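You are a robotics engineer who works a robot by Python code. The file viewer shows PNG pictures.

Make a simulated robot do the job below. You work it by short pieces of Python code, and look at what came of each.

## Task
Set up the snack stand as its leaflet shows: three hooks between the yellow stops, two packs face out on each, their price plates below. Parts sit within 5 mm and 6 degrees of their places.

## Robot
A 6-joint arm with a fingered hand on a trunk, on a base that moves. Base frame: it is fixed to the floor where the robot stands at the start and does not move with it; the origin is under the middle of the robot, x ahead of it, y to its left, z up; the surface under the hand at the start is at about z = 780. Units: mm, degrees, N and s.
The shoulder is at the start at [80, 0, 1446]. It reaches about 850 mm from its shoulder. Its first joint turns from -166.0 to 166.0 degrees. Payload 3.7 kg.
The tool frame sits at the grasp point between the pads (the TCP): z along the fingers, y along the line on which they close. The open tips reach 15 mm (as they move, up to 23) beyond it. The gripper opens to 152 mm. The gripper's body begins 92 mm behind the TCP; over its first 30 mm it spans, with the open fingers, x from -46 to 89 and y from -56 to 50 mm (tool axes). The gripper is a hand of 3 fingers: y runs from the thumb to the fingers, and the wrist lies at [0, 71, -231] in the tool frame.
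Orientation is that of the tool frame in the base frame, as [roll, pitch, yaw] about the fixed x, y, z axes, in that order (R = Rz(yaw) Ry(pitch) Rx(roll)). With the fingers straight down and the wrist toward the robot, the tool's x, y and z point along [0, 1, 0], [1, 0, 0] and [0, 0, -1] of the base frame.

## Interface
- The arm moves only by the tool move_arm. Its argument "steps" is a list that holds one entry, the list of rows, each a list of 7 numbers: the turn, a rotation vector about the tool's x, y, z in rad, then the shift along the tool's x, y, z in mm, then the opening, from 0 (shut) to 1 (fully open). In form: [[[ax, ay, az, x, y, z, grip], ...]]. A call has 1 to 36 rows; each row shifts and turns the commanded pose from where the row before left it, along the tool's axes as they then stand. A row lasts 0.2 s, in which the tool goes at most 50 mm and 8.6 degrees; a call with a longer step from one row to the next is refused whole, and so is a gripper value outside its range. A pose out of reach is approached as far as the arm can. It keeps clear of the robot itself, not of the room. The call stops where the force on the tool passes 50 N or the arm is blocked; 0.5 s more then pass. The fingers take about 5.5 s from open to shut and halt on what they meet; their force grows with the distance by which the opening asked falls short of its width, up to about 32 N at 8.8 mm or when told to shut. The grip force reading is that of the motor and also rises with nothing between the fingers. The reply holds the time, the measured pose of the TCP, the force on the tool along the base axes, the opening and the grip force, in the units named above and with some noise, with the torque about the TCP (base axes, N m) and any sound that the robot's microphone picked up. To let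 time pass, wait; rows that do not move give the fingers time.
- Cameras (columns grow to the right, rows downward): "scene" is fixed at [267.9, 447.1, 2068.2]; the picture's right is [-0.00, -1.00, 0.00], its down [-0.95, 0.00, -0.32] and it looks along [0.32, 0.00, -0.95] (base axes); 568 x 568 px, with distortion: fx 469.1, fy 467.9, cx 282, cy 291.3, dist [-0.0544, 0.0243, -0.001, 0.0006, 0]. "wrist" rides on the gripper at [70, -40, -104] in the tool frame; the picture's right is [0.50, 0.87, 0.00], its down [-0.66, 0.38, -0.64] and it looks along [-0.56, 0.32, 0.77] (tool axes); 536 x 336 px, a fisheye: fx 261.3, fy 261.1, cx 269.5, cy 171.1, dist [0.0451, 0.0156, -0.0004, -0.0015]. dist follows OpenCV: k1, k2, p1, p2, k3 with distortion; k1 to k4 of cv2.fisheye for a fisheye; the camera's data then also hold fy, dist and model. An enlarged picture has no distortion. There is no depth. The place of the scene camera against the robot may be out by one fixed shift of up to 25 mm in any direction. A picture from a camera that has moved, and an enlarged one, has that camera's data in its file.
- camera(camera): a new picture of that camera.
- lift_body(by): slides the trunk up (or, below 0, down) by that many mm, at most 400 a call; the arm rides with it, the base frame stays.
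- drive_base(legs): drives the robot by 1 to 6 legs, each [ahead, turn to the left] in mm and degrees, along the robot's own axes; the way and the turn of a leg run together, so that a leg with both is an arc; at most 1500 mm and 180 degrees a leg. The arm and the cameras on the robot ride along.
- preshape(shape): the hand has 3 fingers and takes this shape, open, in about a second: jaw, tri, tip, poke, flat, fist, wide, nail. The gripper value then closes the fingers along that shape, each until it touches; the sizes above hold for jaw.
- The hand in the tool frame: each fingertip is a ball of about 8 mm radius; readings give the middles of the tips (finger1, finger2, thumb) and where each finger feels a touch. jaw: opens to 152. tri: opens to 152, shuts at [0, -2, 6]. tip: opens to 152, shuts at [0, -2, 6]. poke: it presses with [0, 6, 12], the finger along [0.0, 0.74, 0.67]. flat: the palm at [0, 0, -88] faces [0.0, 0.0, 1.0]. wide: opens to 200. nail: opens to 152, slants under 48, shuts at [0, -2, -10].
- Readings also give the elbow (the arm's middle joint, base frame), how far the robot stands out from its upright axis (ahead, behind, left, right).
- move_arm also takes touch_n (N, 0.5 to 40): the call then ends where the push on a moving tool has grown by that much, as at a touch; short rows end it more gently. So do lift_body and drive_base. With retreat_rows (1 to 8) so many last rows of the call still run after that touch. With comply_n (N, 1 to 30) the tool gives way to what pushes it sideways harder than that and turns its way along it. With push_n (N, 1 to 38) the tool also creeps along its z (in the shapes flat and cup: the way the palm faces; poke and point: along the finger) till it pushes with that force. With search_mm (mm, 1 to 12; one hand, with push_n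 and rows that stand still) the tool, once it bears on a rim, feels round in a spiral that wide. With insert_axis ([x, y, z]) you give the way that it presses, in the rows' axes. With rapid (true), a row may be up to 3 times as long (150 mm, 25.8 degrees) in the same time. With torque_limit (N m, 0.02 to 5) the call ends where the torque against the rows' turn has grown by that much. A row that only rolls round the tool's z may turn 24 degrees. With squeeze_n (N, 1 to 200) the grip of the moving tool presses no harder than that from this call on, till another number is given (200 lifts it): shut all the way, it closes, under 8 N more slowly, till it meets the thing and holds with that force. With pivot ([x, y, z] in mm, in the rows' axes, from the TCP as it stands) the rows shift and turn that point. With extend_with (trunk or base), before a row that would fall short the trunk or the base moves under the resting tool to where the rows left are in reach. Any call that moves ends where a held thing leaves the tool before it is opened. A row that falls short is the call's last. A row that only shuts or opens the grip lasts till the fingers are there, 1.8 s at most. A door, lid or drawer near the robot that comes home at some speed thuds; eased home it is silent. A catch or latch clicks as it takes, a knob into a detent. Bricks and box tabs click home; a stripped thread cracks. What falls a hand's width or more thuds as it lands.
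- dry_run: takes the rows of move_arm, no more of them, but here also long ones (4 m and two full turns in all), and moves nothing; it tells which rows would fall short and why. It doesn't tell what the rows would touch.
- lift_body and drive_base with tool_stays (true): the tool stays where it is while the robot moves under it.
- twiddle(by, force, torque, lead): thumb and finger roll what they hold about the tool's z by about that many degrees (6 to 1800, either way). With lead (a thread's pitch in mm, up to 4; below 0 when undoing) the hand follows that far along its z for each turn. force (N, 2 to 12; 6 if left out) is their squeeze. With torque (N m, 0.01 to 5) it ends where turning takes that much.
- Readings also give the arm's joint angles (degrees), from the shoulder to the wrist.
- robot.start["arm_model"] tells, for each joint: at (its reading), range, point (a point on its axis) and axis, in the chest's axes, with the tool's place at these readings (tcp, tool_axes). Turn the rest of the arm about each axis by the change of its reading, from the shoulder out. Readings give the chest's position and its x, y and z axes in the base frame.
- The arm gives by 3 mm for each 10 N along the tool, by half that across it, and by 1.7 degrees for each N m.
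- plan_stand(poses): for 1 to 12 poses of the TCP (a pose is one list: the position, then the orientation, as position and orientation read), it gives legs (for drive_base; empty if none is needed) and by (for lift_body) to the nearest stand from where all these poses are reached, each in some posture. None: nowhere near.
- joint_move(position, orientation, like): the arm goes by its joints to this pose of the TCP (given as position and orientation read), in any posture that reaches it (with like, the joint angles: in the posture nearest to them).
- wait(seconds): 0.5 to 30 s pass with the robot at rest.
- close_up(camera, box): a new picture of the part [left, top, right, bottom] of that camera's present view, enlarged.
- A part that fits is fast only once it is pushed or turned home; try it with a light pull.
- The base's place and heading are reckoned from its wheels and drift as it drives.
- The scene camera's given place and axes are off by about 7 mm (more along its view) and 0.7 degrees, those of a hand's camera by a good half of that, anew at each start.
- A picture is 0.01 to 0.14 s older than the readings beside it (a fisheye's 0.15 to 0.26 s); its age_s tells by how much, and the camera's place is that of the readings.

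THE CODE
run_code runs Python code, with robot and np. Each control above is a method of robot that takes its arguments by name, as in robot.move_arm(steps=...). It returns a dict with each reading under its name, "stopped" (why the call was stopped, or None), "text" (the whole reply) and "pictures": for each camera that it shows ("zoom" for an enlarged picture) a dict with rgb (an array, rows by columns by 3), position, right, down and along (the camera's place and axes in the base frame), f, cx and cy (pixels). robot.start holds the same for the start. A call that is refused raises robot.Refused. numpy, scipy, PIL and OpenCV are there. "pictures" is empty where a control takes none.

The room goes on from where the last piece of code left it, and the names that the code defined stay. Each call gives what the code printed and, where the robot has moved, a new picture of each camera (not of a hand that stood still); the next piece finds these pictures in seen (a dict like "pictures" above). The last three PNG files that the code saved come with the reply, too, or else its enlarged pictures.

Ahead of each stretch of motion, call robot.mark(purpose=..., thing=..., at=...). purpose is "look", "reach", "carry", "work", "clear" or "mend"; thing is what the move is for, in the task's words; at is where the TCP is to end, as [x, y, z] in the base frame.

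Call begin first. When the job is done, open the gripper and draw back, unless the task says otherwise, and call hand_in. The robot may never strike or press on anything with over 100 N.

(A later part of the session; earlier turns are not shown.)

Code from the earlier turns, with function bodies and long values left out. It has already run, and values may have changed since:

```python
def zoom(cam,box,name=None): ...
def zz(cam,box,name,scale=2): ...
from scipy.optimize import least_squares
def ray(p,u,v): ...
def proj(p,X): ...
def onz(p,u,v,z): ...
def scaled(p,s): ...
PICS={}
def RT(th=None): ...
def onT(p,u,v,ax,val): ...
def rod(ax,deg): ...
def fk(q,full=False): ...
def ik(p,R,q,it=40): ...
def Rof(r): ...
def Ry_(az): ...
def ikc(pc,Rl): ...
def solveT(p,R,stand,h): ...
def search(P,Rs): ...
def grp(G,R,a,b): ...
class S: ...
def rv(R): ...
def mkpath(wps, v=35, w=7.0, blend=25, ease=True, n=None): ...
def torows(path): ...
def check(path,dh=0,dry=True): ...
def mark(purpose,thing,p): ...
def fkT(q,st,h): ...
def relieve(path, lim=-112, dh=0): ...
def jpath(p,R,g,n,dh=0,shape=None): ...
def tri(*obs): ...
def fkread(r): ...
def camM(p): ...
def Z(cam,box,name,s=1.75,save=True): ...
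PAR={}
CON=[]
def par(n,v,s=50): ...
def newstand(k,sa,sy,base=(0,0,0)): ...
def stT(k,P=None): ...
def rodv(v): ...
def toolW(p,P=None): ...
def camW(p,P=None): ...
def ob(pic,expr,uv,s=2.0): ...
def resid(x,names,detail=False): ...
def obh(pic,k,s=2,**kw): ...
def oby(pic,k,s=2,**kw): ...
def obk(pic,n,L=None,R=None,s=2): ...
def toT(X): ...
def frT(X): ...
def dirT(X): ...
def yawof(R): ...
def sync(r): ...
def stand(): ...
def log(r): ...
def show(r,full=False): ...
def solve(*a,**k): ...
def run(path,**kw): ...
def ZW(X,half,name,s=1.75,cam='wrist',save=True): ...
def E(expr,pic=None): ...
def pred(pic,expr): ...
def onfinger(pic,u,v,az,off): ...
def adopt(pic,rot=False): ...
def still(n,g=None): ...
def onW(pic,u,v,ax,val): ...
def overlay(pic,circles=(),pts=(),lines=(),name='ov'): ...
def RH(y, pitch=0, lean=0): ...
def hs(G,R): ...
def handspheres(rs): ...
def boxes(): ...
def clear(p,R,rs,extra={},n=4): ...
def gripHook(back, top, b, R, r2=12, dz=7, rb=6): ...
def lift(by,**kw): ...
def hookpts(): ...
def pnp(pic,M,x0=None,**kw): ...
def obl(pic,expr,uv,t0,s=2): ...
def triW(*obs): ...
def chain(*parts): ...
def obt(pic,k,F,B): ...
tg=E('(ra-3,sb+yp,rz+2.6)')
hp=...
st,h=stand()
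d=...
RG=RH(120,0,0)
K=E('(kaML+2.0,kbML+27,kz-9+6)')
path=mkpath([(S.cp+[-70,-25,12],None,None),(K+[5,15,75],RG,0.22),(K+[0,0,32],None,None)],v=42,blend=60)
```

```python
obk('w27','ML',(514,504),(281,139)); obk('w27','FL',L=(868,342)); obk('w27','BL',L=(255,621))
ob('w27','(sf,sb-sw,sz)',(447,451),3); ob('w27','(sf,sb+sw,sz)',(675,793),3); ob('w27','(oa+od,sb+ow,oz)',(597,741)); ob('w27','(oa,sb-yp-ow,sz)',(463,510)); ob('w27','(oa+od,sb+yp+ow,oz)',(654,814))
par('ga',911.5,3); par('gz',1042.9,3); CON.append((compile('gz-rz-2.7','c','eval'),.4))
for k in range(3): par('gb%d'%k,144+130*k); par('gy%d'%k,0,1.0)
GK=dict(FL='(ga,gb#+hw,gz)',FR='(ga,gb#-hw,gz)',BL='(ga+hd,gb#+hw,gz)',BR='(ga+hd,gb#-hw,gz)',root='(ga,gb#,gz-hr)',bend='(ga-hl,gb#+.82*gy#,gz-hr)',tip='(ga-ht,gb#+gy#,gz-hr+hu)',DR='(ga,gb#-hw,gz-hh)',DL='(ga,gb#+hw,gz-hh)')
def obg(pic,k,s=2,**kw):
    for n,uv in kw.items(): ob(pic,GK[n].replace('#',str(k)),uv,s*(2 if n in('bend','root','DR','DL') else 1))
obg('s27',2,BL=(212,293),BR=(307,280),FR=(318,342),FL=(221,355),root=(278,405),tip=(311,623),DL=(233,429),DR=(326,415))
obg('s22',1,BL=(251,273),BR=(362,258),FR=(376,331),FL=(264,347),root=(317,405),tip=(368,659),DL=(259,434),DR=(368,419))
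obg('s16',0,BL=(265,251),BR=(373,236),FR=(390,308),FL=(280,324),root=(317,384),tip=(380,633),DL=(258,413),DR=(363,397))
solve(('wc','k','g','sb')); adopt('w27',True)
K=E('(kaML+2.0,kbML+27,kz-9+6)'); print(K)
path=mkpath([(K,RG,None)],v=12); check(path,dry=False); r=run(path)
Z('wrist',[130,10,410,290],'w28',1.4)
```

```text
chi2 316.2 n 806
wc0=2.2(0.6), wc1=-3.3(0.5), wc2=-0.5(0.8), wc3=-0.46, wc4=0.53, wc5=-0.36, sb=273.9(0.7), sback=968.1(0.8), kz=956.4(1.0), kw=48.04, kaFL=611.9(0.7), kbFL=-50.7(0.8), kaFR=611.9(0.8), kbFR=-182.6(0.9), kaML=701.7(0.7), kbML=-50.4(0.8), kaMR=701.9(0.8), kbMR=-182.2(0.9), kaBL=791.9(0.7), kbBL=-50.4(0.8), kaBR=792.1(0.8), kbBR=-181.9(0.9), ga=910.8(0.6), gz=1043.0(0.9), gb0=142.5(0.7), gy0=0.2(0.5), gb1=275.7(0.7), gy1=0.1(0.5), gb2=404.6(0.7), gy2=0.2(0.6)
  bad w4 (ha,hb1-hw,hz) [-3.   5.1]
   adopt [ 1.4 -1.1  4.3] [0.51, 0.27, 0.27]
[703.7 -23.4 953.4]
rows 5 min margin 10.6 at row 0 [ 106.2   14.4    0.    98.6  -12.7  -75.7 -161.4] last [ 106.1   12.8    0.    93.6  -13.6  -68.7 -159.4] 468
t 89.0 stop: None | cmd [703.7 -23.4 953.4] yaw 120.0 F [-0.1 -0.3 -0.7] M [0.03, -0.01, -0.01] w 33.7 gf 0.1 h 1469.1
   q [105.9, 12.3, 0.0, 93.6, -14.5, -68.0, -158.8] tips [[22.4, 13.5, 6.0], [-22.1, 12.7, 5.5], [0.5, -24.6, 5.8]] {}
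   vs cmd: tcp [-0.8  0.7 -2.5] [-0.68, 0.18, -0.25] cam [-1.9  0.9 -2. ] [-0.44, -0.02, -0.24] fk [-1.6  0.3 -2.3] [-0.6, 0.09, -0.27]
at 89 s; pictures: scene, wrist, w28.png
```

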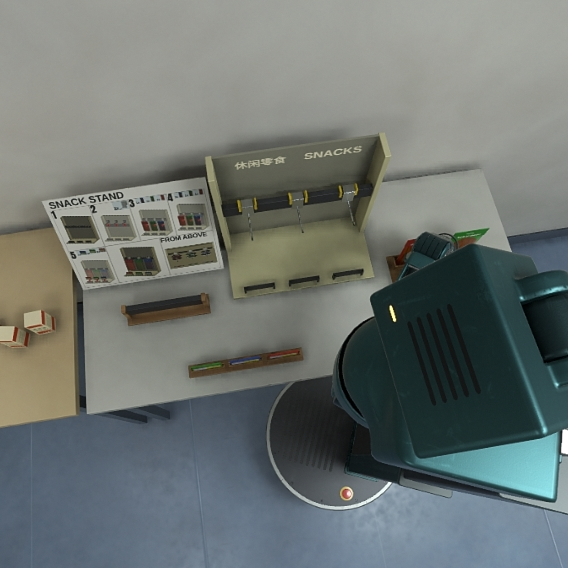

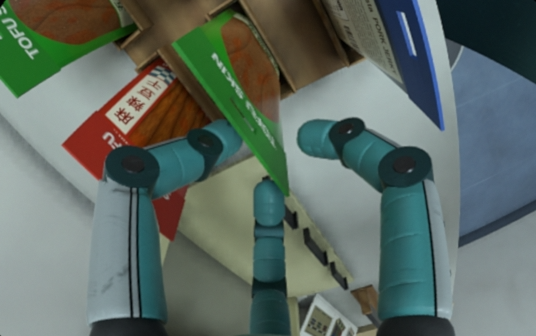

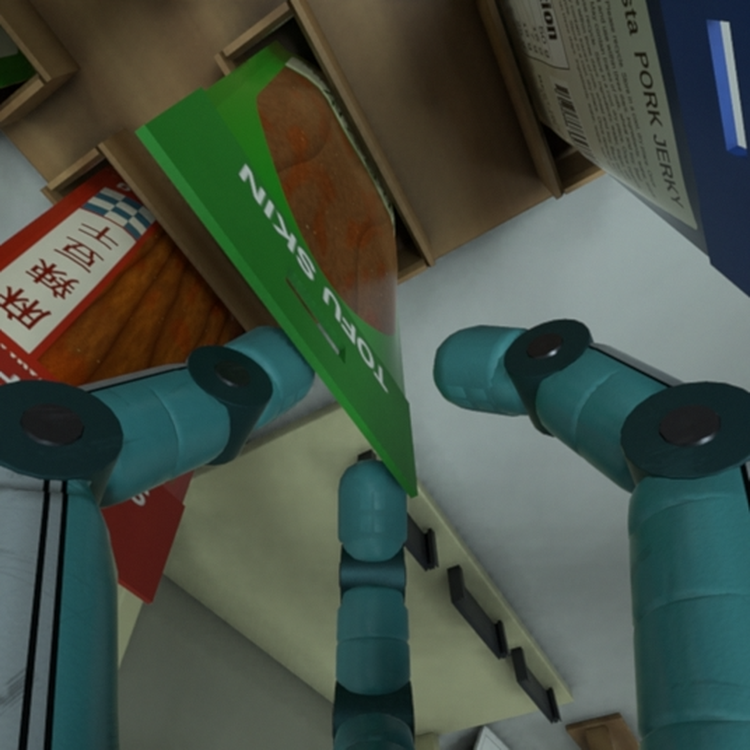

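```python
obk('w28','ML',(414,496),(140,129)); obk('w28','BL',L=(149,603)); ob('w28','(sf,sb+sw,sz)',(572,700),3); ob('w28','(oa+od,sb+ow,oz)',(498,660))
solve(('kz','kaML','kbML')); tp,tR=toolW(PICS['w28']); K=E('(kaML+2.0,kbML+27,kz-9+6)'); d=K-tp; print('to go',d)
G=S.cp+d*0.8
path=[(G,S.cR,0.2)]+[(G,S.cR,0.0)]*3; r=run(path,squeeze_n=16)
Z('wrist',[130,10,410,290],'w29',1.4)
```

```text
chi2 322.4 n 816
kz=956.3(0.9), kaML=701.8(0.7), kbML=-50.1(0.7)
  bad w4 (ha,hb1-hw,hz) [-3.   5.1]
to go [2.2 0.3 0.6]
t 91.3 stop: None | cmd [705.5 -23.2 953.9] yaw 120.0 F [ 0.4 -0.4  0.6] M [0.02, 0.05, -0.02] w 0.3 gf 15.8 h 1469.1
   q [105.8, 12.6, 0.0, 93.1, -14.6, -67.9, -158.6] tips [[7.7, 4.7, 5.9], [-6.2, 3.6, 5.2], [0.3, -5.9, 5.9]] {'mean force': [0.13, -0.39, 0.11], 'touch': [[5.0, 2.2, 6.0], None, None]}
   vs cmd: tcp [-1.3  1.3 -2.3] [-0.68, 0.18, -0.25] cam [-3.1  1.4 -2.4] [-0.45, 0.05, -0.3] fk [-1.9 -0.5 -3.2] [-0.55, 0.12, -0.33]
at 91 s; pictures: scene, wrist, w29.png
```

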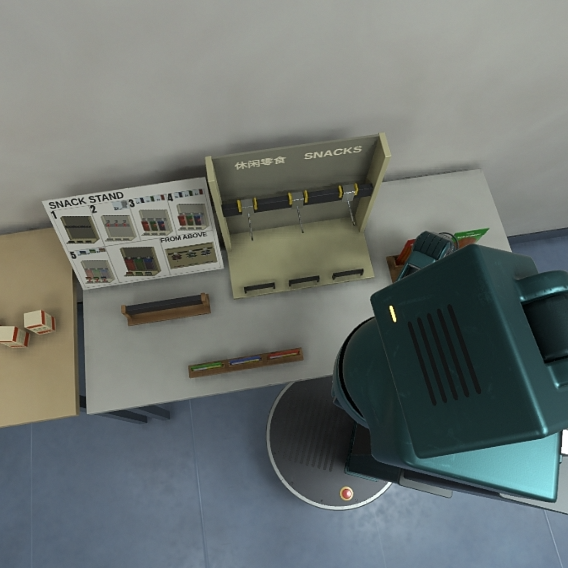

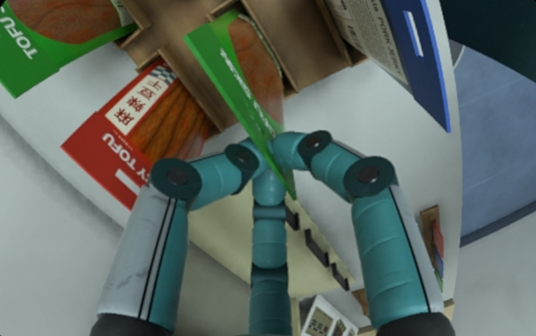

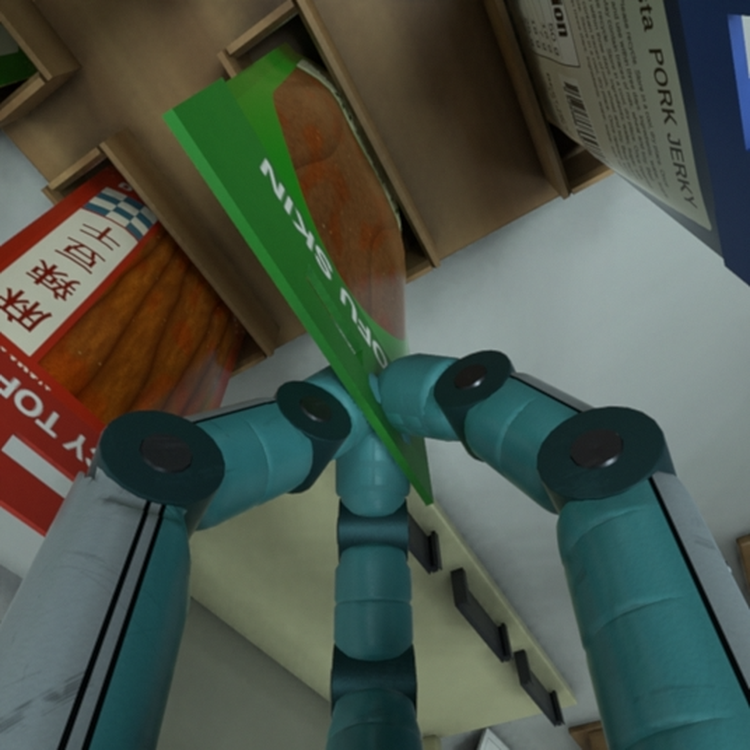

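```python
# pack model: origin at the middle of the top edge; f = front face, b = back face
def packpts(t=1.2,w=48,hh=38):
    return dict(TLf=(-t,w,0),TLb=(t,w,0),TRf=(-t,-w,0),TRb=(t,-w,0),HR=(-t,-w,-hh),HL=(-t,w,-hh),S1R=(-t,-12,-11.3),S2R=(-t,-12,-19.3),S1L=(-t,12,-11.3),S2L=(-t,12,-19.3))
pnp('w28',packpts(),TLf=(418,495),TRf=(145,126),TRb=(135,131),HR=(204,87),HL=(409,403),S2R=(291,276),S1L=(341,364))
pnp('w29',packpts(),TLf=(435,503),TRf=(173,109),TRb=(163,115),HR=(226,77),S2R=(309,269))
mark('carry','green pack',E('(ga-33,gb1+27,gz-hr+11)'))
path=mkpath([(S.cp+[0,0,48],None,None)],v=14); r=run(path)
Z('wrist',[130,10,410,290],'w30')
```

```text
w28 pos [702.3 -49.8 955.8] rel [  0.8 -26.4   3.1] rot(roll,pitch,yaw) [ 0.   0.9 -0.4] sd [0.3 0.1 0.5 0.4 0.5 0.2] res 9.7
w29 pos [697.5 -47.8 959.1] rel [ -4.9 -26.1   7.6] rot(roll,pitch,yaw) [ 0.8 -0.3 -2. ] sd [0.3 0.1 0.6 0.4 0.5 0.3] res 4.5
t 92.9 stop: None | cmd [ 705.5  -23.2 1001.9] yaw 120.0 F [ 1.   0.4 -0.6] M [0.03, 0.0, 0.0] w 0.3 gf 15.7 h 1469.1
   q [105.7, 14.6, 0.0, 101.2, -13.8, -77.7, -161.2] tips [[7.7, 4.7, 5.9], [-6.2, 3.6, 5.2], [0.3, -5.9, 5.9]] {'touch': [[4.6, 2.0, 5.6], None, None]}
   vs cmd: tcp [ 0.4  0.6 -1.7] [-0.5, 0.06, -0.26] cam [-0.3  1.  -2.7] [-0.49, 0.0, -0.16] fk [-0.6 -0.4 -2. ] [-0.52, 0.11, -0.21]
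at 93 s; pictures: scene, wrist, w30.png
```

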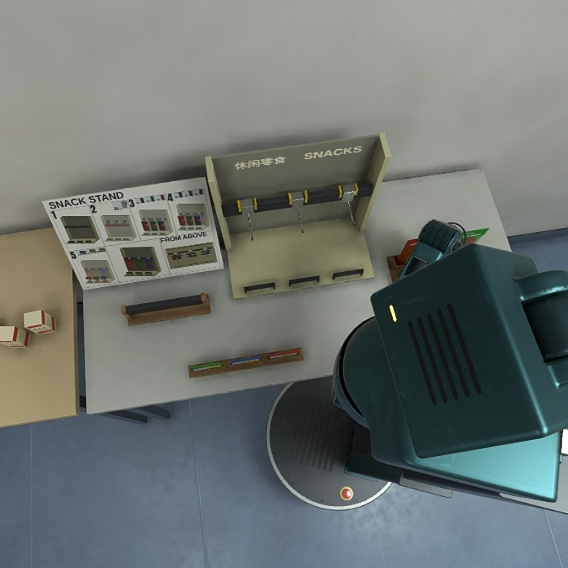

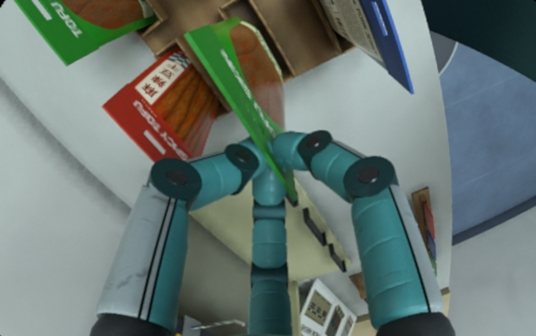

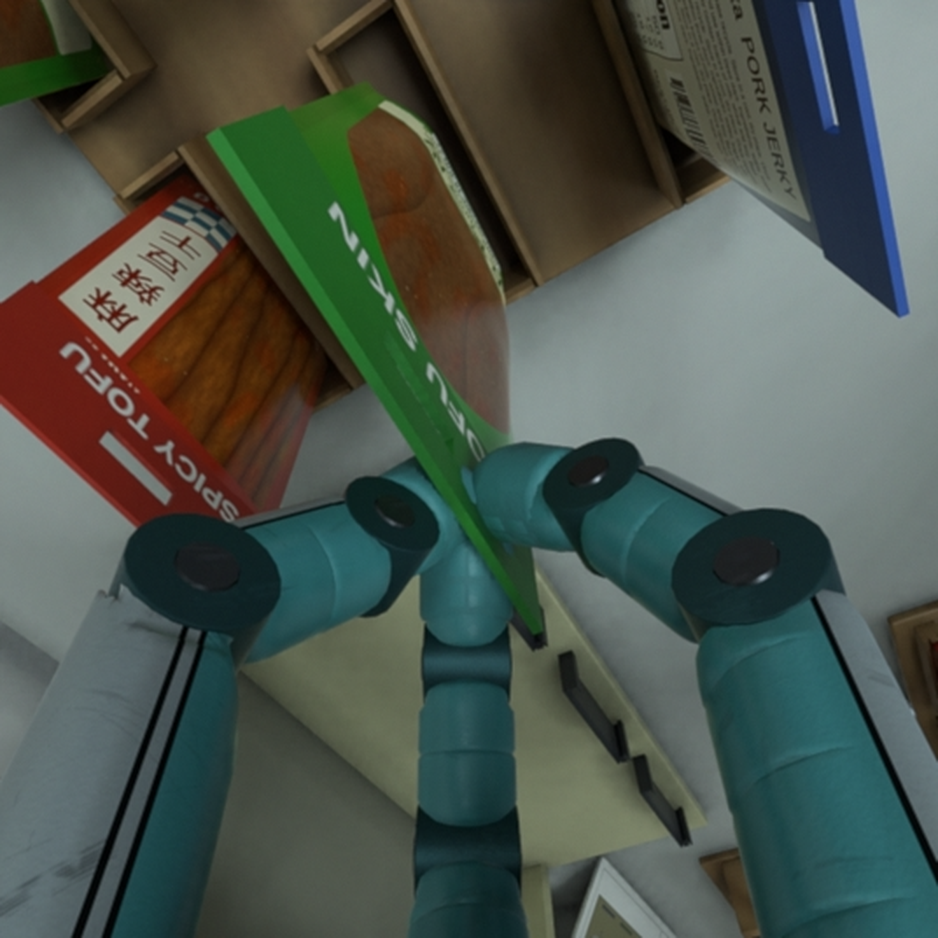

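```python
obk('w30','FL',L=(904,316)); ob('w30','(sf,sb+sw,sz)',(707,824),3); ob('w30','(oa+od,sb+ow,oz)',(618,765)); solve(('kz',))
print('FL slot back corners',triW(('w27',773,50),('w28',706,19),('w30',796,2)),triW(('w27',796,168),('w28',727,151),('w30',825,130)),'hdr',triW(('w27',793,286),('w28',711,264),('w30',825,256)),'top',triW(('w27',864,343),('w30',899,317)))
def packpts(t=1.15,w=48,hh=38):
    return dict(TLf=(-t,w,0),TLb=(t,w,0),TRf=(-t,-w,0),TRb=(t,-w,0),HR=(-t,-w,-hh),HL=(-t,w,-hh),S1R=(-t,-12,-11.3),S2R=(-t,-12,-19.3),S1L=(-t,12,-11.3),S2L=(-t,12,-19.3),DR=(0,-46,-169),DL=(0,46,-169))
kp,kR=pnp('w30',packpts(),TLf=(543,632),TRf=(218,128),TRb=(205,137),HR=(285,105),DR=(366,83))
q=Z('wrist',[225,85,305,165],'w30b',1.4,save=False); a=q['rgb'].astype(float); a=np.clip((a-a.mean((0,1)))*2.5+110,0,255).astype(np.uint8); q['rgb']=a
M=packpts(); overlay('w30b',pts=[kp+kR@M[k] for k in ('S1R','S2R','S1L','S2L')])
```

```text
chi2 330.5 n 822
kz=956.7(0.9)
  bad w4 (ha,hb1-hw,hz) [-3.   5.1]
FL slot back corners (array([612.6, -61.6, 936.1]), [0.2, 0.0, 0.2]) (array([613. , -38.2, 937.2]), [0.3, 0.2, 0.3]) hdr (array([612.9,  -2.5, 917.6]), [0.1, 0.1, 0.2]) top (array([606.8,   8.8, 940.4]), [0.1, 0.1])
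w30 pos [ 700.7  -50.7 1004.6] rel [ -4.9 -26.7   6.4] rot(roll,pitch,yaw) [ 3.1 -1.8 -1.5] sd [0.2 0.1 0.4 0.1 0.2 0.2] res 2.8
at 93 s; pictures: ov.png
```

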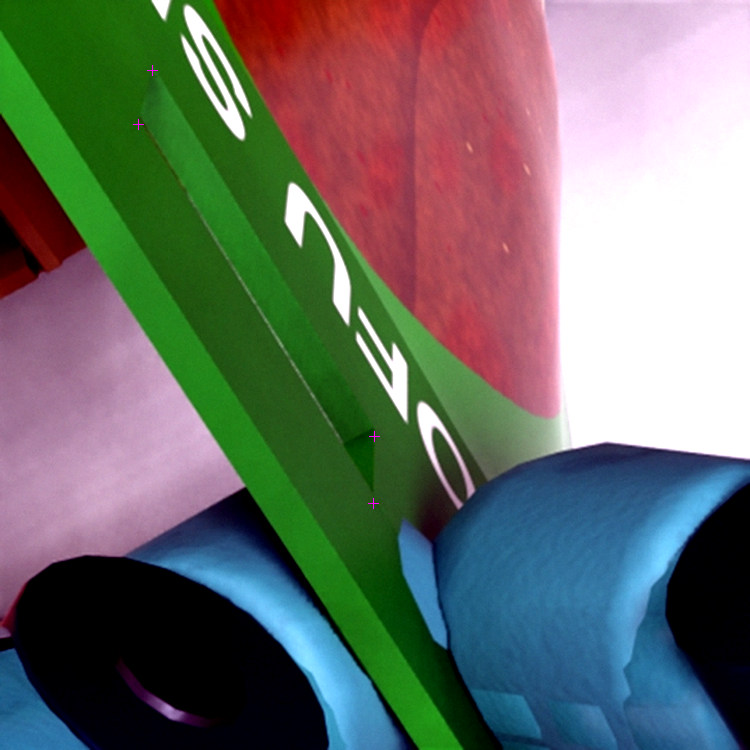

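```python
def packpts(t=1.15,w=48,hh=38.5):
    return dict(TLf=(-t,w,0),TLb=(t,w,0),TRf=(-t,-w,0),TRb=(t,-w,0),HR=(-t,-w,-hh),HL=(-t,w,-hh),S1R=(-t,-12,-12),S2R=(-t,-12,-20),S1L=(-t,12,-12),S2L=(-t,12,-20),DR=(0,-46,-169),DL=(0,46,-169))
def tipW(k): return E(GK['tip'].replace('#',str(k)))
adopt('w30'); w=rv(kR); dR=rodv([-w[0],0,-w[2]]); rel=dR@(kp+kR@[0,0,-16]-S.cp); R2=dR@S.cR
H0=tipW(1)+[-16,0,0.5]-rel; print(H0)
path=mkpath([(S.cp+[10,110,14],None,None),(H0+[-45,-15,0],R2,None),(H0,None,None)],v=35,blend=45); check(path,dry=False); r=run(path)
Z('wrist',[105,5,435,335],'w31'); Z('scene',[255,165,355,265],'s31',1.3)
print({(n,k):pred('w31',GK[n].replace('#',str(k))).round().tolist() for n in ('tip','bend','root','FR') for k in (0,1,2)})
```

```text
adopt [-0.1 -0.8 -3.8] [-0.55, -0.04, -0.11]
[ 820.6  302.4 1020. ]
rows 13 min margin 11.8 at row 0 [ 104.4   13.7    0.   102.6  -14.1  -78.8 -160.2] last [  52.2   21.9    0.    93.7  -41.2  -98.7 -120.9] 467
t 96.0 stop: None | cmd [ 820.6  302.4 1020. ] yaw 121.5 F [ 1.4  0.3 -0.8] M [0.03, 0.03, 0.0] w 0.3 gf 15.6 h 1469.1
   q [51.5, 22.2, 0.0, 92.9, -42.1, -98.8, -120.3] tips [[7.7, 4.7, 5.9], [-6.4, 3.1, 4.8], [0.3, -5.9, 5.9]] {'touch': [[3.8, 2.6, 6.9], None, None]}
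   vs cmd: tcp [-0.2  3.4  0.2] [-0.63, 0.13, -0.16] cam [-0.1  3.5 -0. ] [-0.5, 0.01, -0.08] fk [ 0.2  3.1 -0.4] [-0.64, -0.0, -0.15]
{('tip', 0): [-364.0, -653.0], ('tip', 1): [357.0, 366.0], ('tip', 2): [573.0, 670.0], ('bend', 0): [-369.0, -503.0], ('bend', 1): [313.0, 381.0], ('bend', 2): [535.0, 669.0], ('root', 0): [-559.0, -138.0], ('root', 1): [125.0, 479.0], ('root', 2): [384.0, 713.0], ('FR', 0): [-1397.0, -460.0], ('FR', 1): [-17.0, 534.0], ('FR', 2): [344.0, 794.0]}
at 96 s; pictures: scene, wrist, w31.png, s31.png
```

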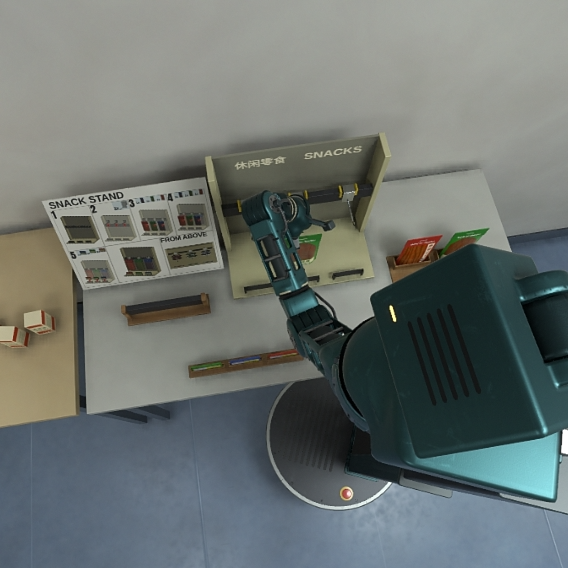

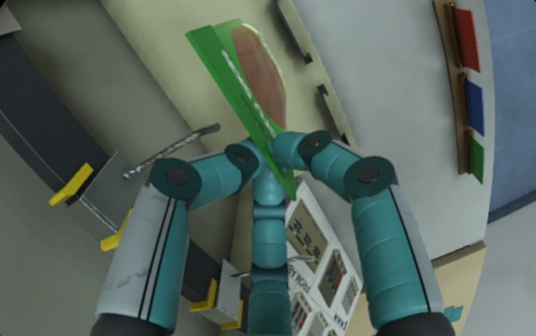

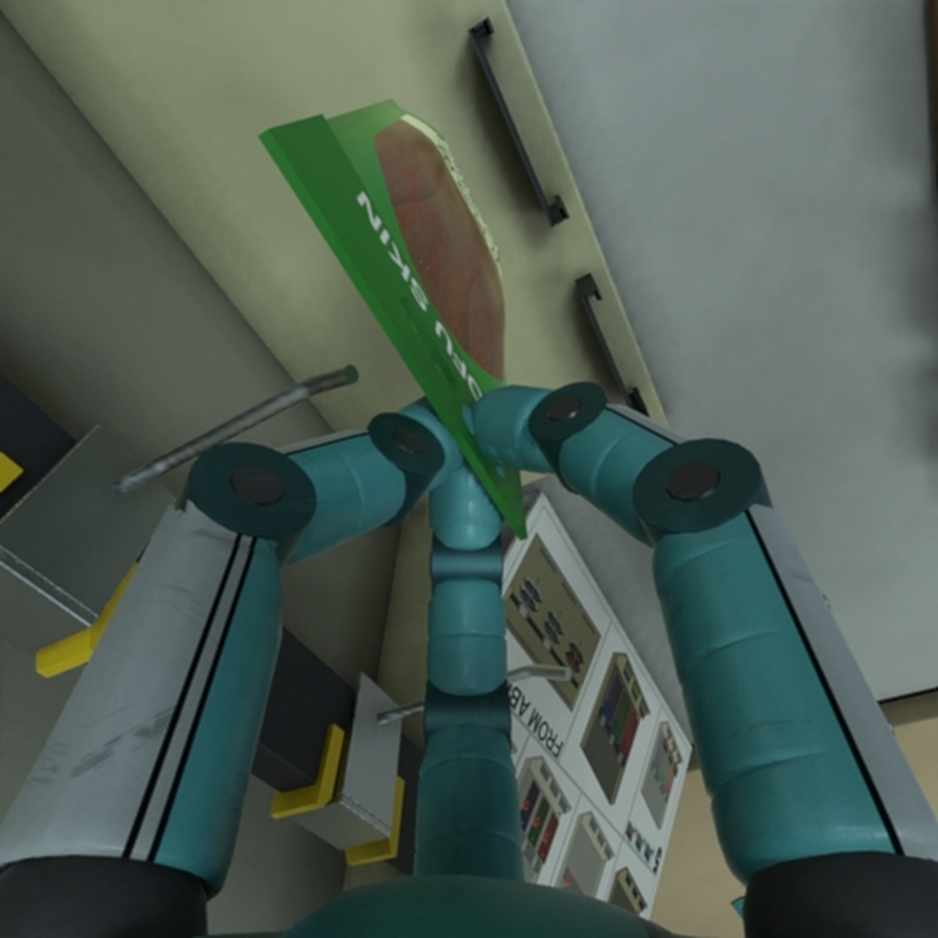

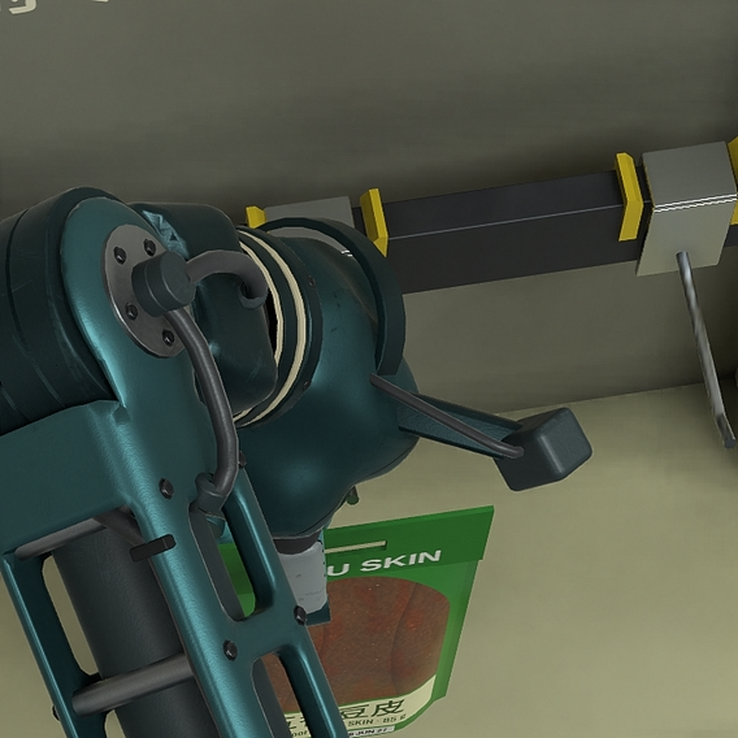

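```python
obg('w31',1,tip=(351,374),bend=(307,388),root=(121,487),DR=(99,425),FL=(96,622))
obg('w31',2,tip=(569,675),root=(381,718),FR=(340,797),FL=(390,836),DR=(362,673))
ob('w31','(oa+od,sb+ow,oz)',(553,227)); ob('w31','(oa,sb+ow,oz)',(570,216)); obg('s31',1,tip=(351,498))
solve(('g','wc','h'))
def pnp2(M,x0,**pics):
    C={k:camW(PICS[k]) for k in pics}
    f=lambda x:np.concatenate([(proj(C[k],x[:3]+np.array([M[n] for n in d],float)@rodv(x[3:]).T)-np.array(list(d.values()),float)).ravel() for k,d in pics.items()])
    res=least_squares(f,np.r_[x0,0,0,0]); print('pos',res.x[:3],'rot',res.x[3:],'res',res.fun.round(0).astype(int).tolist()); return res.x[:3],rodv(res.x[3:])
KW=dict(TLf=(527,537),TRf=(269,130),TRb=(258,137),HR=(324,114),DR=(394,99))
kp,kR=pnp('w31',packpts(),**KW); print('slot-tip',kp+kR@[0,0,-16]-tipW(1))
kp,kR=pnp2(packpts(),kp,w31=KW,s31=dict(TRb=(493,505),TRf=(494,511),HR=(482,560),S1R=(387,540))); print('slot-tip',kp+kR@[0,0,-16]-tipW(1))
print('tip by two rays',triW(('w31',351,374),('s31',351,498)),tipW(1),'TRb',triW(('w31',258,137),('s31',493,505)),kp+kR@packpts()['TRb'],toolW(PICS['w31'])[0],S.cp)
```

```text
chi2 340.6 n 848
wc0=2.2(0.6), wc1=-3.3(0.5), wc2=-0.3(0.8), wc3=-0.45, wc4=0.50, wc5=-0.36, ha=751.3(0.6), hz=852.2(0.8), hw=14.90, hd=21.74, hr=36.27, hl=63.97, ht=77.76, hu=4.89, hh=46.6(0.4), hb0=604.5(0.7), hb1=674.6(0.7), hb2=744.6(0.7), hb3=606.6(0.7), ga=911.0(0.6), gz=1042.7(0.8), gb0=142.8(0.7), gy0=0.2(0.5), gb1=276.0(0.7), gy1=0.1(0.4), gb2=404.8(0.7), gy2=0.3(0.5)
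  bad w4 (ha,hb1-hw,hz) [-3.  5.]
w31 pos [ 815.4  278.9 1025.6] rel [ -3.8 -26.5   6.3] rot(roll,pitch,yaw) [ 1. -1.  0.] sd [0.2 0.1 0.5 0.2 0.2 0.3] res 1.1
slot-tip [-17.5   3.   -1.7]
pos [ 815.5  278.9 1025.4] rot [ 1.  -0.9  0. ] res [0, 0, 1, 0, 0, 1, -1, 0, 1, 0, 0, 0, 1, 0, 2, -1, 1, 1]
slot-tip [-17.4   3.   -1.8]
tip by two rays (array([ 834.1,  276.5, 1010.4]), [0.1, 0.1]) [ 833.2  276.2 1011.3] TRb (array([ 816.9,  230.9, 1024.1]), [0.2, 0.2]) [ 816.7  230.9 1024.6] [ 819.2  305.4 1019.3] [ 820.6  302.4 1020. ]
at 96 s; pictures: none, as the robot has not moved
```

```python
dR=rodv([-1,0,0]); piv=kp+kR@[0,0,-16]-toolW(PICS['w31'])[0]
G=S.cp+[12.5,-2.8,1.4]+piv-dR@piv
path=mkpath([(G,dR@S.cR,None)],n=3); r=run(path)
Z('wrist',[105,5,435,335],'w32'); Z('scene',[280,205,340,265],'s32',1.0)
```

```text
t 97.1 stop: None | cmd [ 833.1  299.8 1020.9] yaw 121.5 F [-0.4 -0.3 -0.8] M [0.04, -0.01, 0.03] w 0.3 gf 16.4 h 1469.1
   q [52.1, 23.6, 0.0, 90.1, -42.5, -97.1, -120.0] tips [[7.7, 4.7, 5.9], [-6.4, 3.1, 4.8], [0.3, -5.9, 5.9]] {'touch': [[4.0, 2.2, 5.5], None, None]}
   vs cmd: tcp [-0.4  2.4 -3. ] [-0.42, -0.12, -0.14] cam [-1.7  1.5 -1.8] [-0.28, -0.31, -0.13] fk [-1.1  0.9 -2.4] [-0.38, -0.24, -0.09]
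at 97 s; pictures: scene, wrist, w32.png, s32.png
```

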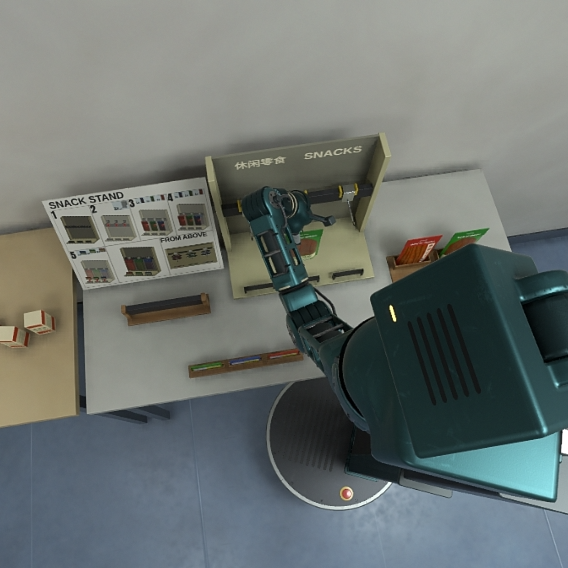

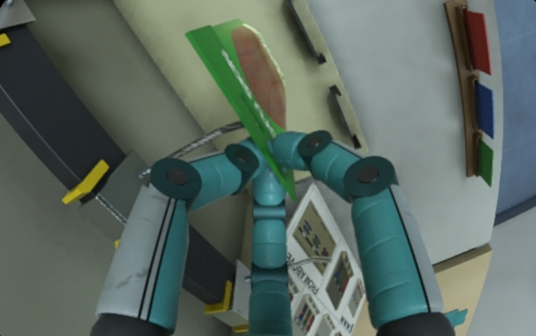

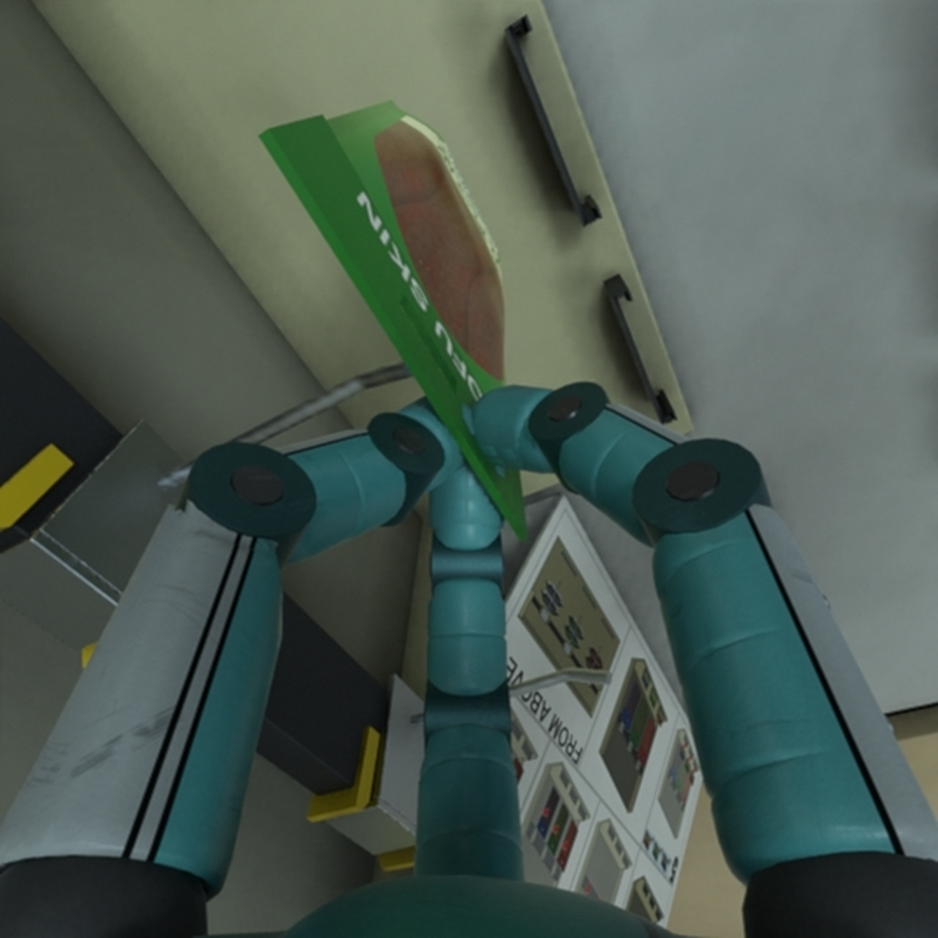

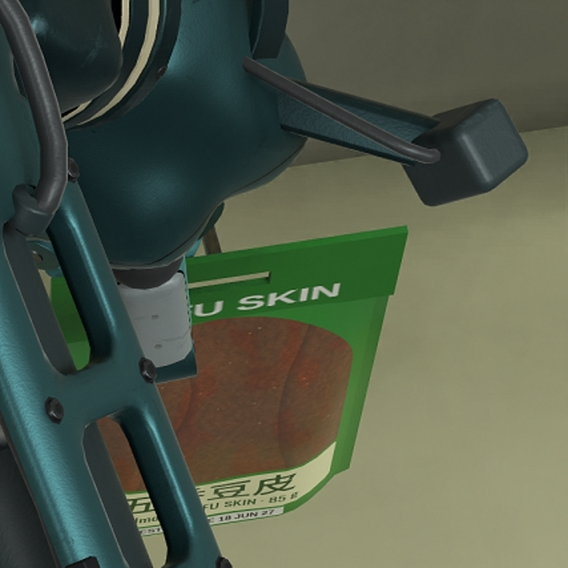

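```python
obg('w32',1,bend=(357,383),root=(163,481),DR=(142,420),FR=(31,538))
obg('w32',2,tip=(610,679),root=(413,720),FR=(378,803),DR=(397,674),bend=(569,676))
ob('w32','(oa+od,sb+ow,oz)',(585,227)); ob('w32','(oa,sb+ow,oz)',(603,216)); ob('w32','(oa+od,sb+yp+ow,oz)',(661,425)); ob('w32','(oa,sb+yp+ow,oz)',(677,416))
solve(('gz','ga'))
kp,kR=pnp('w32',packpts(),**KW); print('slot-tip',kp+kR@[0,0,-16]-tipW(1))
kp,kR=pnp2(packpts(),kp,w32=KW,s32=dict(TRb=(407,226),TRf=(408,232),HR=(394,293),S1R=(271,270),DR=(350,468))); print('slot-tip',kp+kR@[0,0,-16]-tipW(1))
print(triW(('w32',394,99),('s32',350,468)),kp+kR@packpts()['DR'],toolW(PICS['w32'])[0],S.cp)
```

```text
chi2 349.8 n 874
ga=911.0(0.6), gz=1042.8(0.8)
  bad w4 (ha,hb1-hw,hz) [-2.9  5. ]
w32 pos [ 827.7  274.9 1024.3] rel [ -3.8 -26.3   6.5] rot(roll,pitch,yaw) [ 0.3 -1.3 -0.1] sd [0.2 0.1 0.5 0.2 0.2 0.3] res 1.1
slot-tip [-5.2 -1.2 -3.1]
pos [ 827.4  274.8 1025.5] rot [ 0.1 -1.7 -0.3] res [0, 2, 0, -1, -1, 0, -3, -1, -3, -1, -3, 0, -2, 2, -1, 1, -1, 2, -1, 2]
slot-tip [-5.3 -1.4 -2. ]
(array([830.5, 229.7, 862.5]), [0.2, 0.2]) [832.3 229.  856.5] [ 831.5  301.3 1017.8] [ 833.1  299.8 1020.9]
at 97 s; pictures: none, as the robot has not moved
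```

```python
_pp=packpts
def packpts():
    M=_pp(); M['DR']=(0,-45.5,-163); M['DL']=(0,45.5,-163); return M
c=S.cp.copy()
path=[(c+d,S.cR,0.0) for d in np.array([(1.5,.6,1.5),(3.5,1.1,2.3),(6.5,1.2,2.0),(10.5,1.2,0.6),(15,1.2,-1.0),(20,1.2,-2.5),(24,1.2,-2.6)])]
r=run(path,touch_n=3)
Z('wrist',[105,5,435,335],'w33'); Z('scene',[280,195,340,255],'s33',1.0)
```

```text
t 98.9 stop: None | cmd [ 857.1  301.  1018.3] yaw 121.5 F [ 0.6  0.4 -1. ] M [0.0, 0.01, 0.01] w 0.3 gf 16.6 h 1469.1
   q [52.8, 27.4, 0.0, 82.9, -42.1, -94.2, -118.2] tips [[7.7, 4.7, 5.9], [-6.4, 3.1, 4.8], [0.3, -5.9, 5.9]] {'touch': [[4.1, 2.7, 6.2], None, None]}
   vs cmd: tcp [-1.  -0.3 -3.1] [-0.42, -0.12, -0.14] cam [-1.6 -0.1 -4.2] [-0.36, -0.16, -0.15] fk [-1.2 -0.  -3.3] [-0.43, -0.19, -0.12]
at 99 s; pictures: scene, wrist, w33.png, s33.png
```

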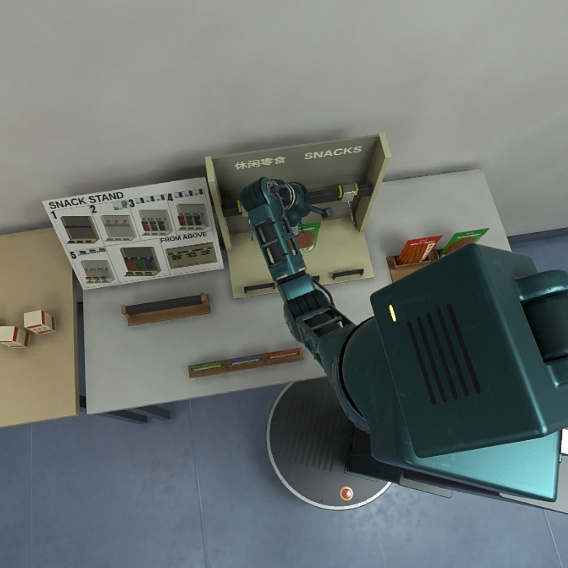

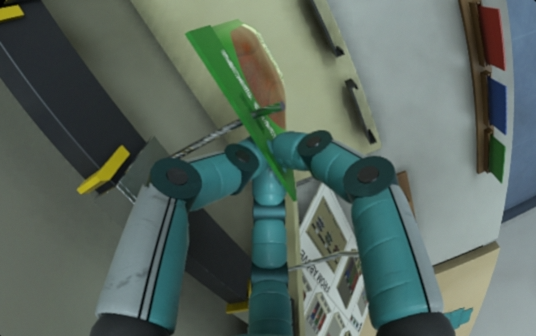

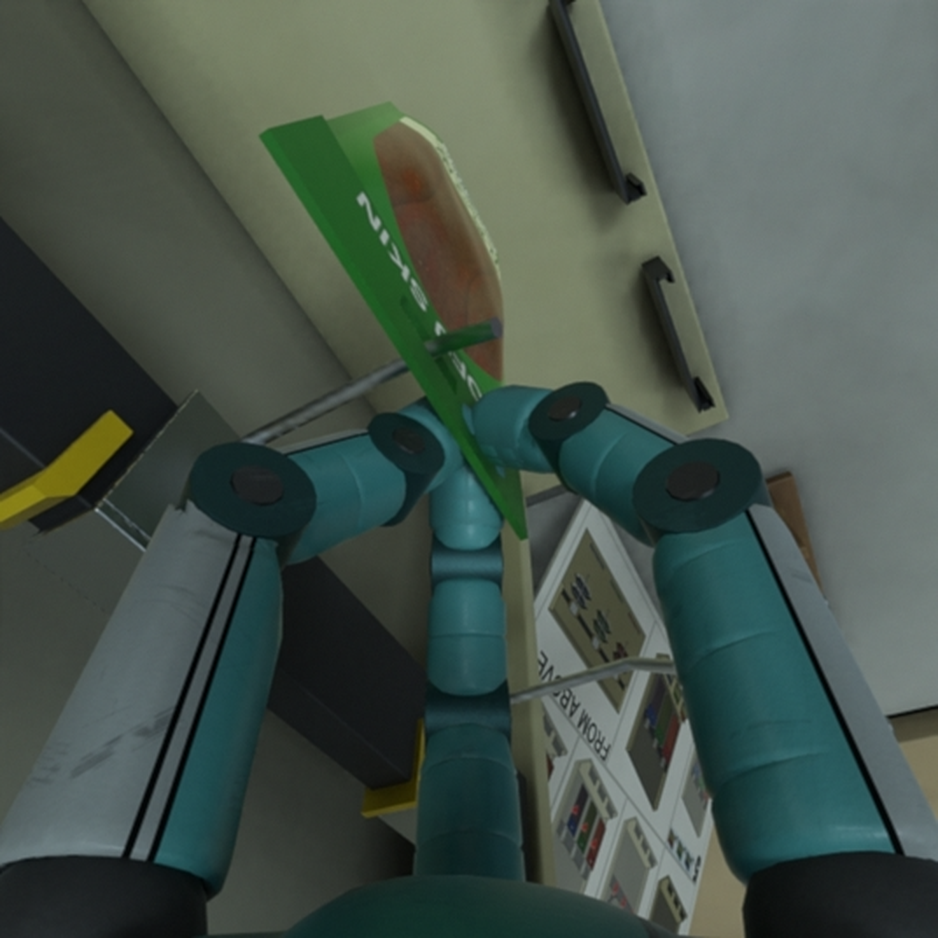

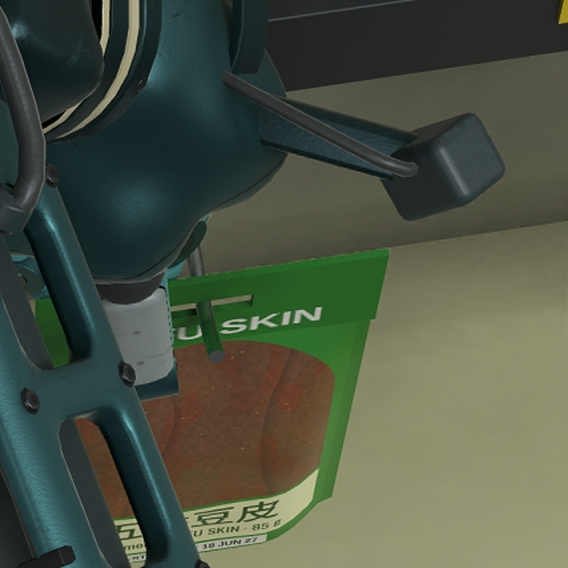

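```python
obg('w33',1,tip=(496,328),DR=(196,389),FR=(94,510)); obg('w33',2,bend=(627,665)); obg('s33',1,tip=(216,356))
ob('w33','(oa+od,sb+ow,oz)',(627,205)); ob('w33','(oa,sb+ow,oz)',(647,194)); ob('w33','(oa+od,sb+yp+ow,oz)',(699,413)); ob('w33','(oa,sb+yp+ow,oz)',(715,405))
solve(('gz','ga','hu'))
KW=dict(TLf=(527,537),TRf=(269,130),TRb=(258,137),HR=(323,115),DR=(392,101))
kp,kR=pnp2(packpts(),kp,w33=KW,s33=dict(TRb=(389,247),TRf=(390,253),HR=(376,317),S1R=(253,294),DR=(333,497)))
def rodW(k,d): return E('(ga-%f,gb%d+.5*gy%d,gz-hr)'%(d,k,k))
print('slot-rod',kp+kR@[0,0,-16]-rodW(1,0),triW(('w33',496,328),('s33',216,356)),tipW(1))
def hookboxes():
    g=PAR; B={}
    for k in range(3):
        b=g['gb%d'%k]; z=g['gz']-g['hr']; B['head%d'%k]=([g['ga'],b-15,g['gz']-46],[g['ga']+22,b+15,g['gz']]); B['rod%d'%k]=([g['ga']-66,b-1.8,z-1.8],[g['ga'],b+1.8,z+1.8]); B['tip%d'%k]=([g['ga']-78,b-1.8,z],[g['ga']-68,b+1.8,z+6.5])
    return B
tp,tR=toolW(PICS['w33']); slotT=tR.T@(kp+kR@[0,0,-14]-tp); R2=kR.T@tR
for d in (38,34,30):
    p=rodW(1,d)-R2@slotT; print(d,clear(p,R2,(9,6.5,6.5),hookboxes(),2),clear(p,R2,(15,15,15),hookboxes(),3))
for pitch in (0,8):
  for r_,db in ((24,11),(26,12)):
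    R=RH(120,pitch,0); tb=R@np.array([-.433*r_,-.25*r_,6]); p=rodW(1,19.7+1.15+7.5)+[0,db,6]-tb; print('push',pitch,r_,clear(p,R,(r_,)*3,hookboxes(),4))
```

```text
chi2 359.4 n 892
hu=4.92, ga=911.2(0.6), gz=1042.7(0.8)
  bad w4 (ha,hb1-hw,hz) [-2.9  5.1]
pos [ 850.1  275.1 1022.4] rot [ 0.1 -1.3 -0.1] res [0, 4, -3, 0, -4, 1, -3, -2, -1, -1, -3, 4, -3, 5, 0, 4, 0, 3, 0, 0]
slot-rod [-60.7  -1.   -0. ] (array([ 833.6,  276.2, 1010.7]), [0.2, 0.2]) [ 833.4  276.2 1011.3]
38 [('head1', (4.5, 'f-90.1')), ('rod1', (6.7, 'f-90.2'))] [('rod1', (1.3, 'f-90.2')), ('head1', (1.7, 'f-90.1')), ('stop0-1', (3.8, 'f-90.0'))]
34 [('head1', (1.1, 'f-90.1')), ('rail', (5.5, 'f150.1'))] [('head1', (-2.2, 'f-90.1')), ('rod1', (1.3, 'f-90.2')), ('stop0-1', (1.5, 'f-90.1'))]
30 [('head1', (-2.5, 'f-90.1')), ('rail', (1.8, 'f150.1'))] [('head1', (-6.1, 'f-90.1')), ('rail', (-1.4, 'f150.1')), ('stop0-1', (0.1, 'f-90.1'))]
push 0 24 [('rod1', (2.0, 'f-90.2')), ('tip1', (2.1, 'f30.2')), ('stop0-1', (8.3, 'f-90.1')), ('rail', (11.4, 'f150.1'))]
push 0 26 [('rod1', (2.7, 'f-90.2')), ('tip1', (3.1, 'f30.2')), ('stop0-1', (8.6, 'f-90.1')), ('rail', (11.6, 'f-90.1'))]
push 8 24 [('tip1', (1.0, 'f30.2')), ('rod1', (2.0, 'f30.2')), ('stop0-1', (13.3, 'f-90.1')), ('head1', (14.8, 'f-90.1'))]
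push 8 26 [('tip1', (2.0, 'f30.2')), ('rod1', (2.7, 'f-90.2')), ('stop0-1', (13.6, 'f-90.1')), ('head1', (15.1, 'f-90.1'))]
at 99 s; pictures: none, as the robot has not moved
```

```python
def target_cmd(pic,p,R):
    # commanded pose that brings the true tool (as fitted in pic) to p,R
    tp,tR=toolW(PICS[pic]); return S.cp+(p-tp),R@tR.T@S.cR
p,R=target_cmd('w33',rodW(1,40)-R2@slotT,R2); print(p-S.cp)
path=chain(lambda:mkpath([(p+[-3,0,1.8],R,None),(p,None,None)],v=7,blend=2),lambda:still(1),lambda:still(2,0.085))
r=run(path)
Z('wrist',[105,5,435,335],'w34')
mark('work','green pack',rodW(1,42)+[0,12,13])
path=mkpath([(S.cp+[0,0,25],None,None)],v=10); r=run(path)
Z('wrist',[105,5,435,335],'w35'); Z('scene',[275,190,345,260],'s35',1.0)
```

```text
[20.8  1.  -2.1]
t 101.4 stop: None | cmd [ 878.   302.  1016.2] yaw 121.6 F [-0.5 -0.5  0.3] M [0.07, -0.02, 0.02] w 13.3 gf 0.1 h 1469.1
   q [53.2, 32.3, 0.0, 74.2, -41.7, -92.4, -116.9] tips [[13.3, 7.3, 5.6], [-12.4, 6.8, 6.0], [0.2, -14.7, 5.8]] {'mean force': [-0.17, 0.14, -0.3]}
   vs cmd: tcp [-1.1  1.  -1.9] [-0.43, 0.1, -0.32] cam [-0.3  1.2 -1.1] [-0.32, 0.03, -0.2] fk [-1.6  1.4 -1.8] [-0.44, 0.06, -0.24]
t 102.8 stop: None | cmd [ 878.   302.  1041.2] yaw 121.6 F [-0.3  0.2 -0.4] M [-0.02, -0.01, -0.02] w 13.4 gf 0.1 h 1469.1
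   q [53.4, 33.4, 0.0, 77.7, -41.8, -95.7, -120.1] tips [[13.3, 7.3, 5.6], [-13.6, 7.0, 5.8], [0.2, -14.7, 5.8]] {}
   vs cmd: tcp [ 0.3  0.7 -2.7] [-0.43, 0.1, -0.32] cam [-0.9  0.9 -2.4] [-0.3, 0.02, -0.27] fk [-0.1  0.2 -2. ] [-0.38, 0.06, -0.22]
at 103 s; pictures: scene, wrist, w34.png, w35.png, s35.png
```

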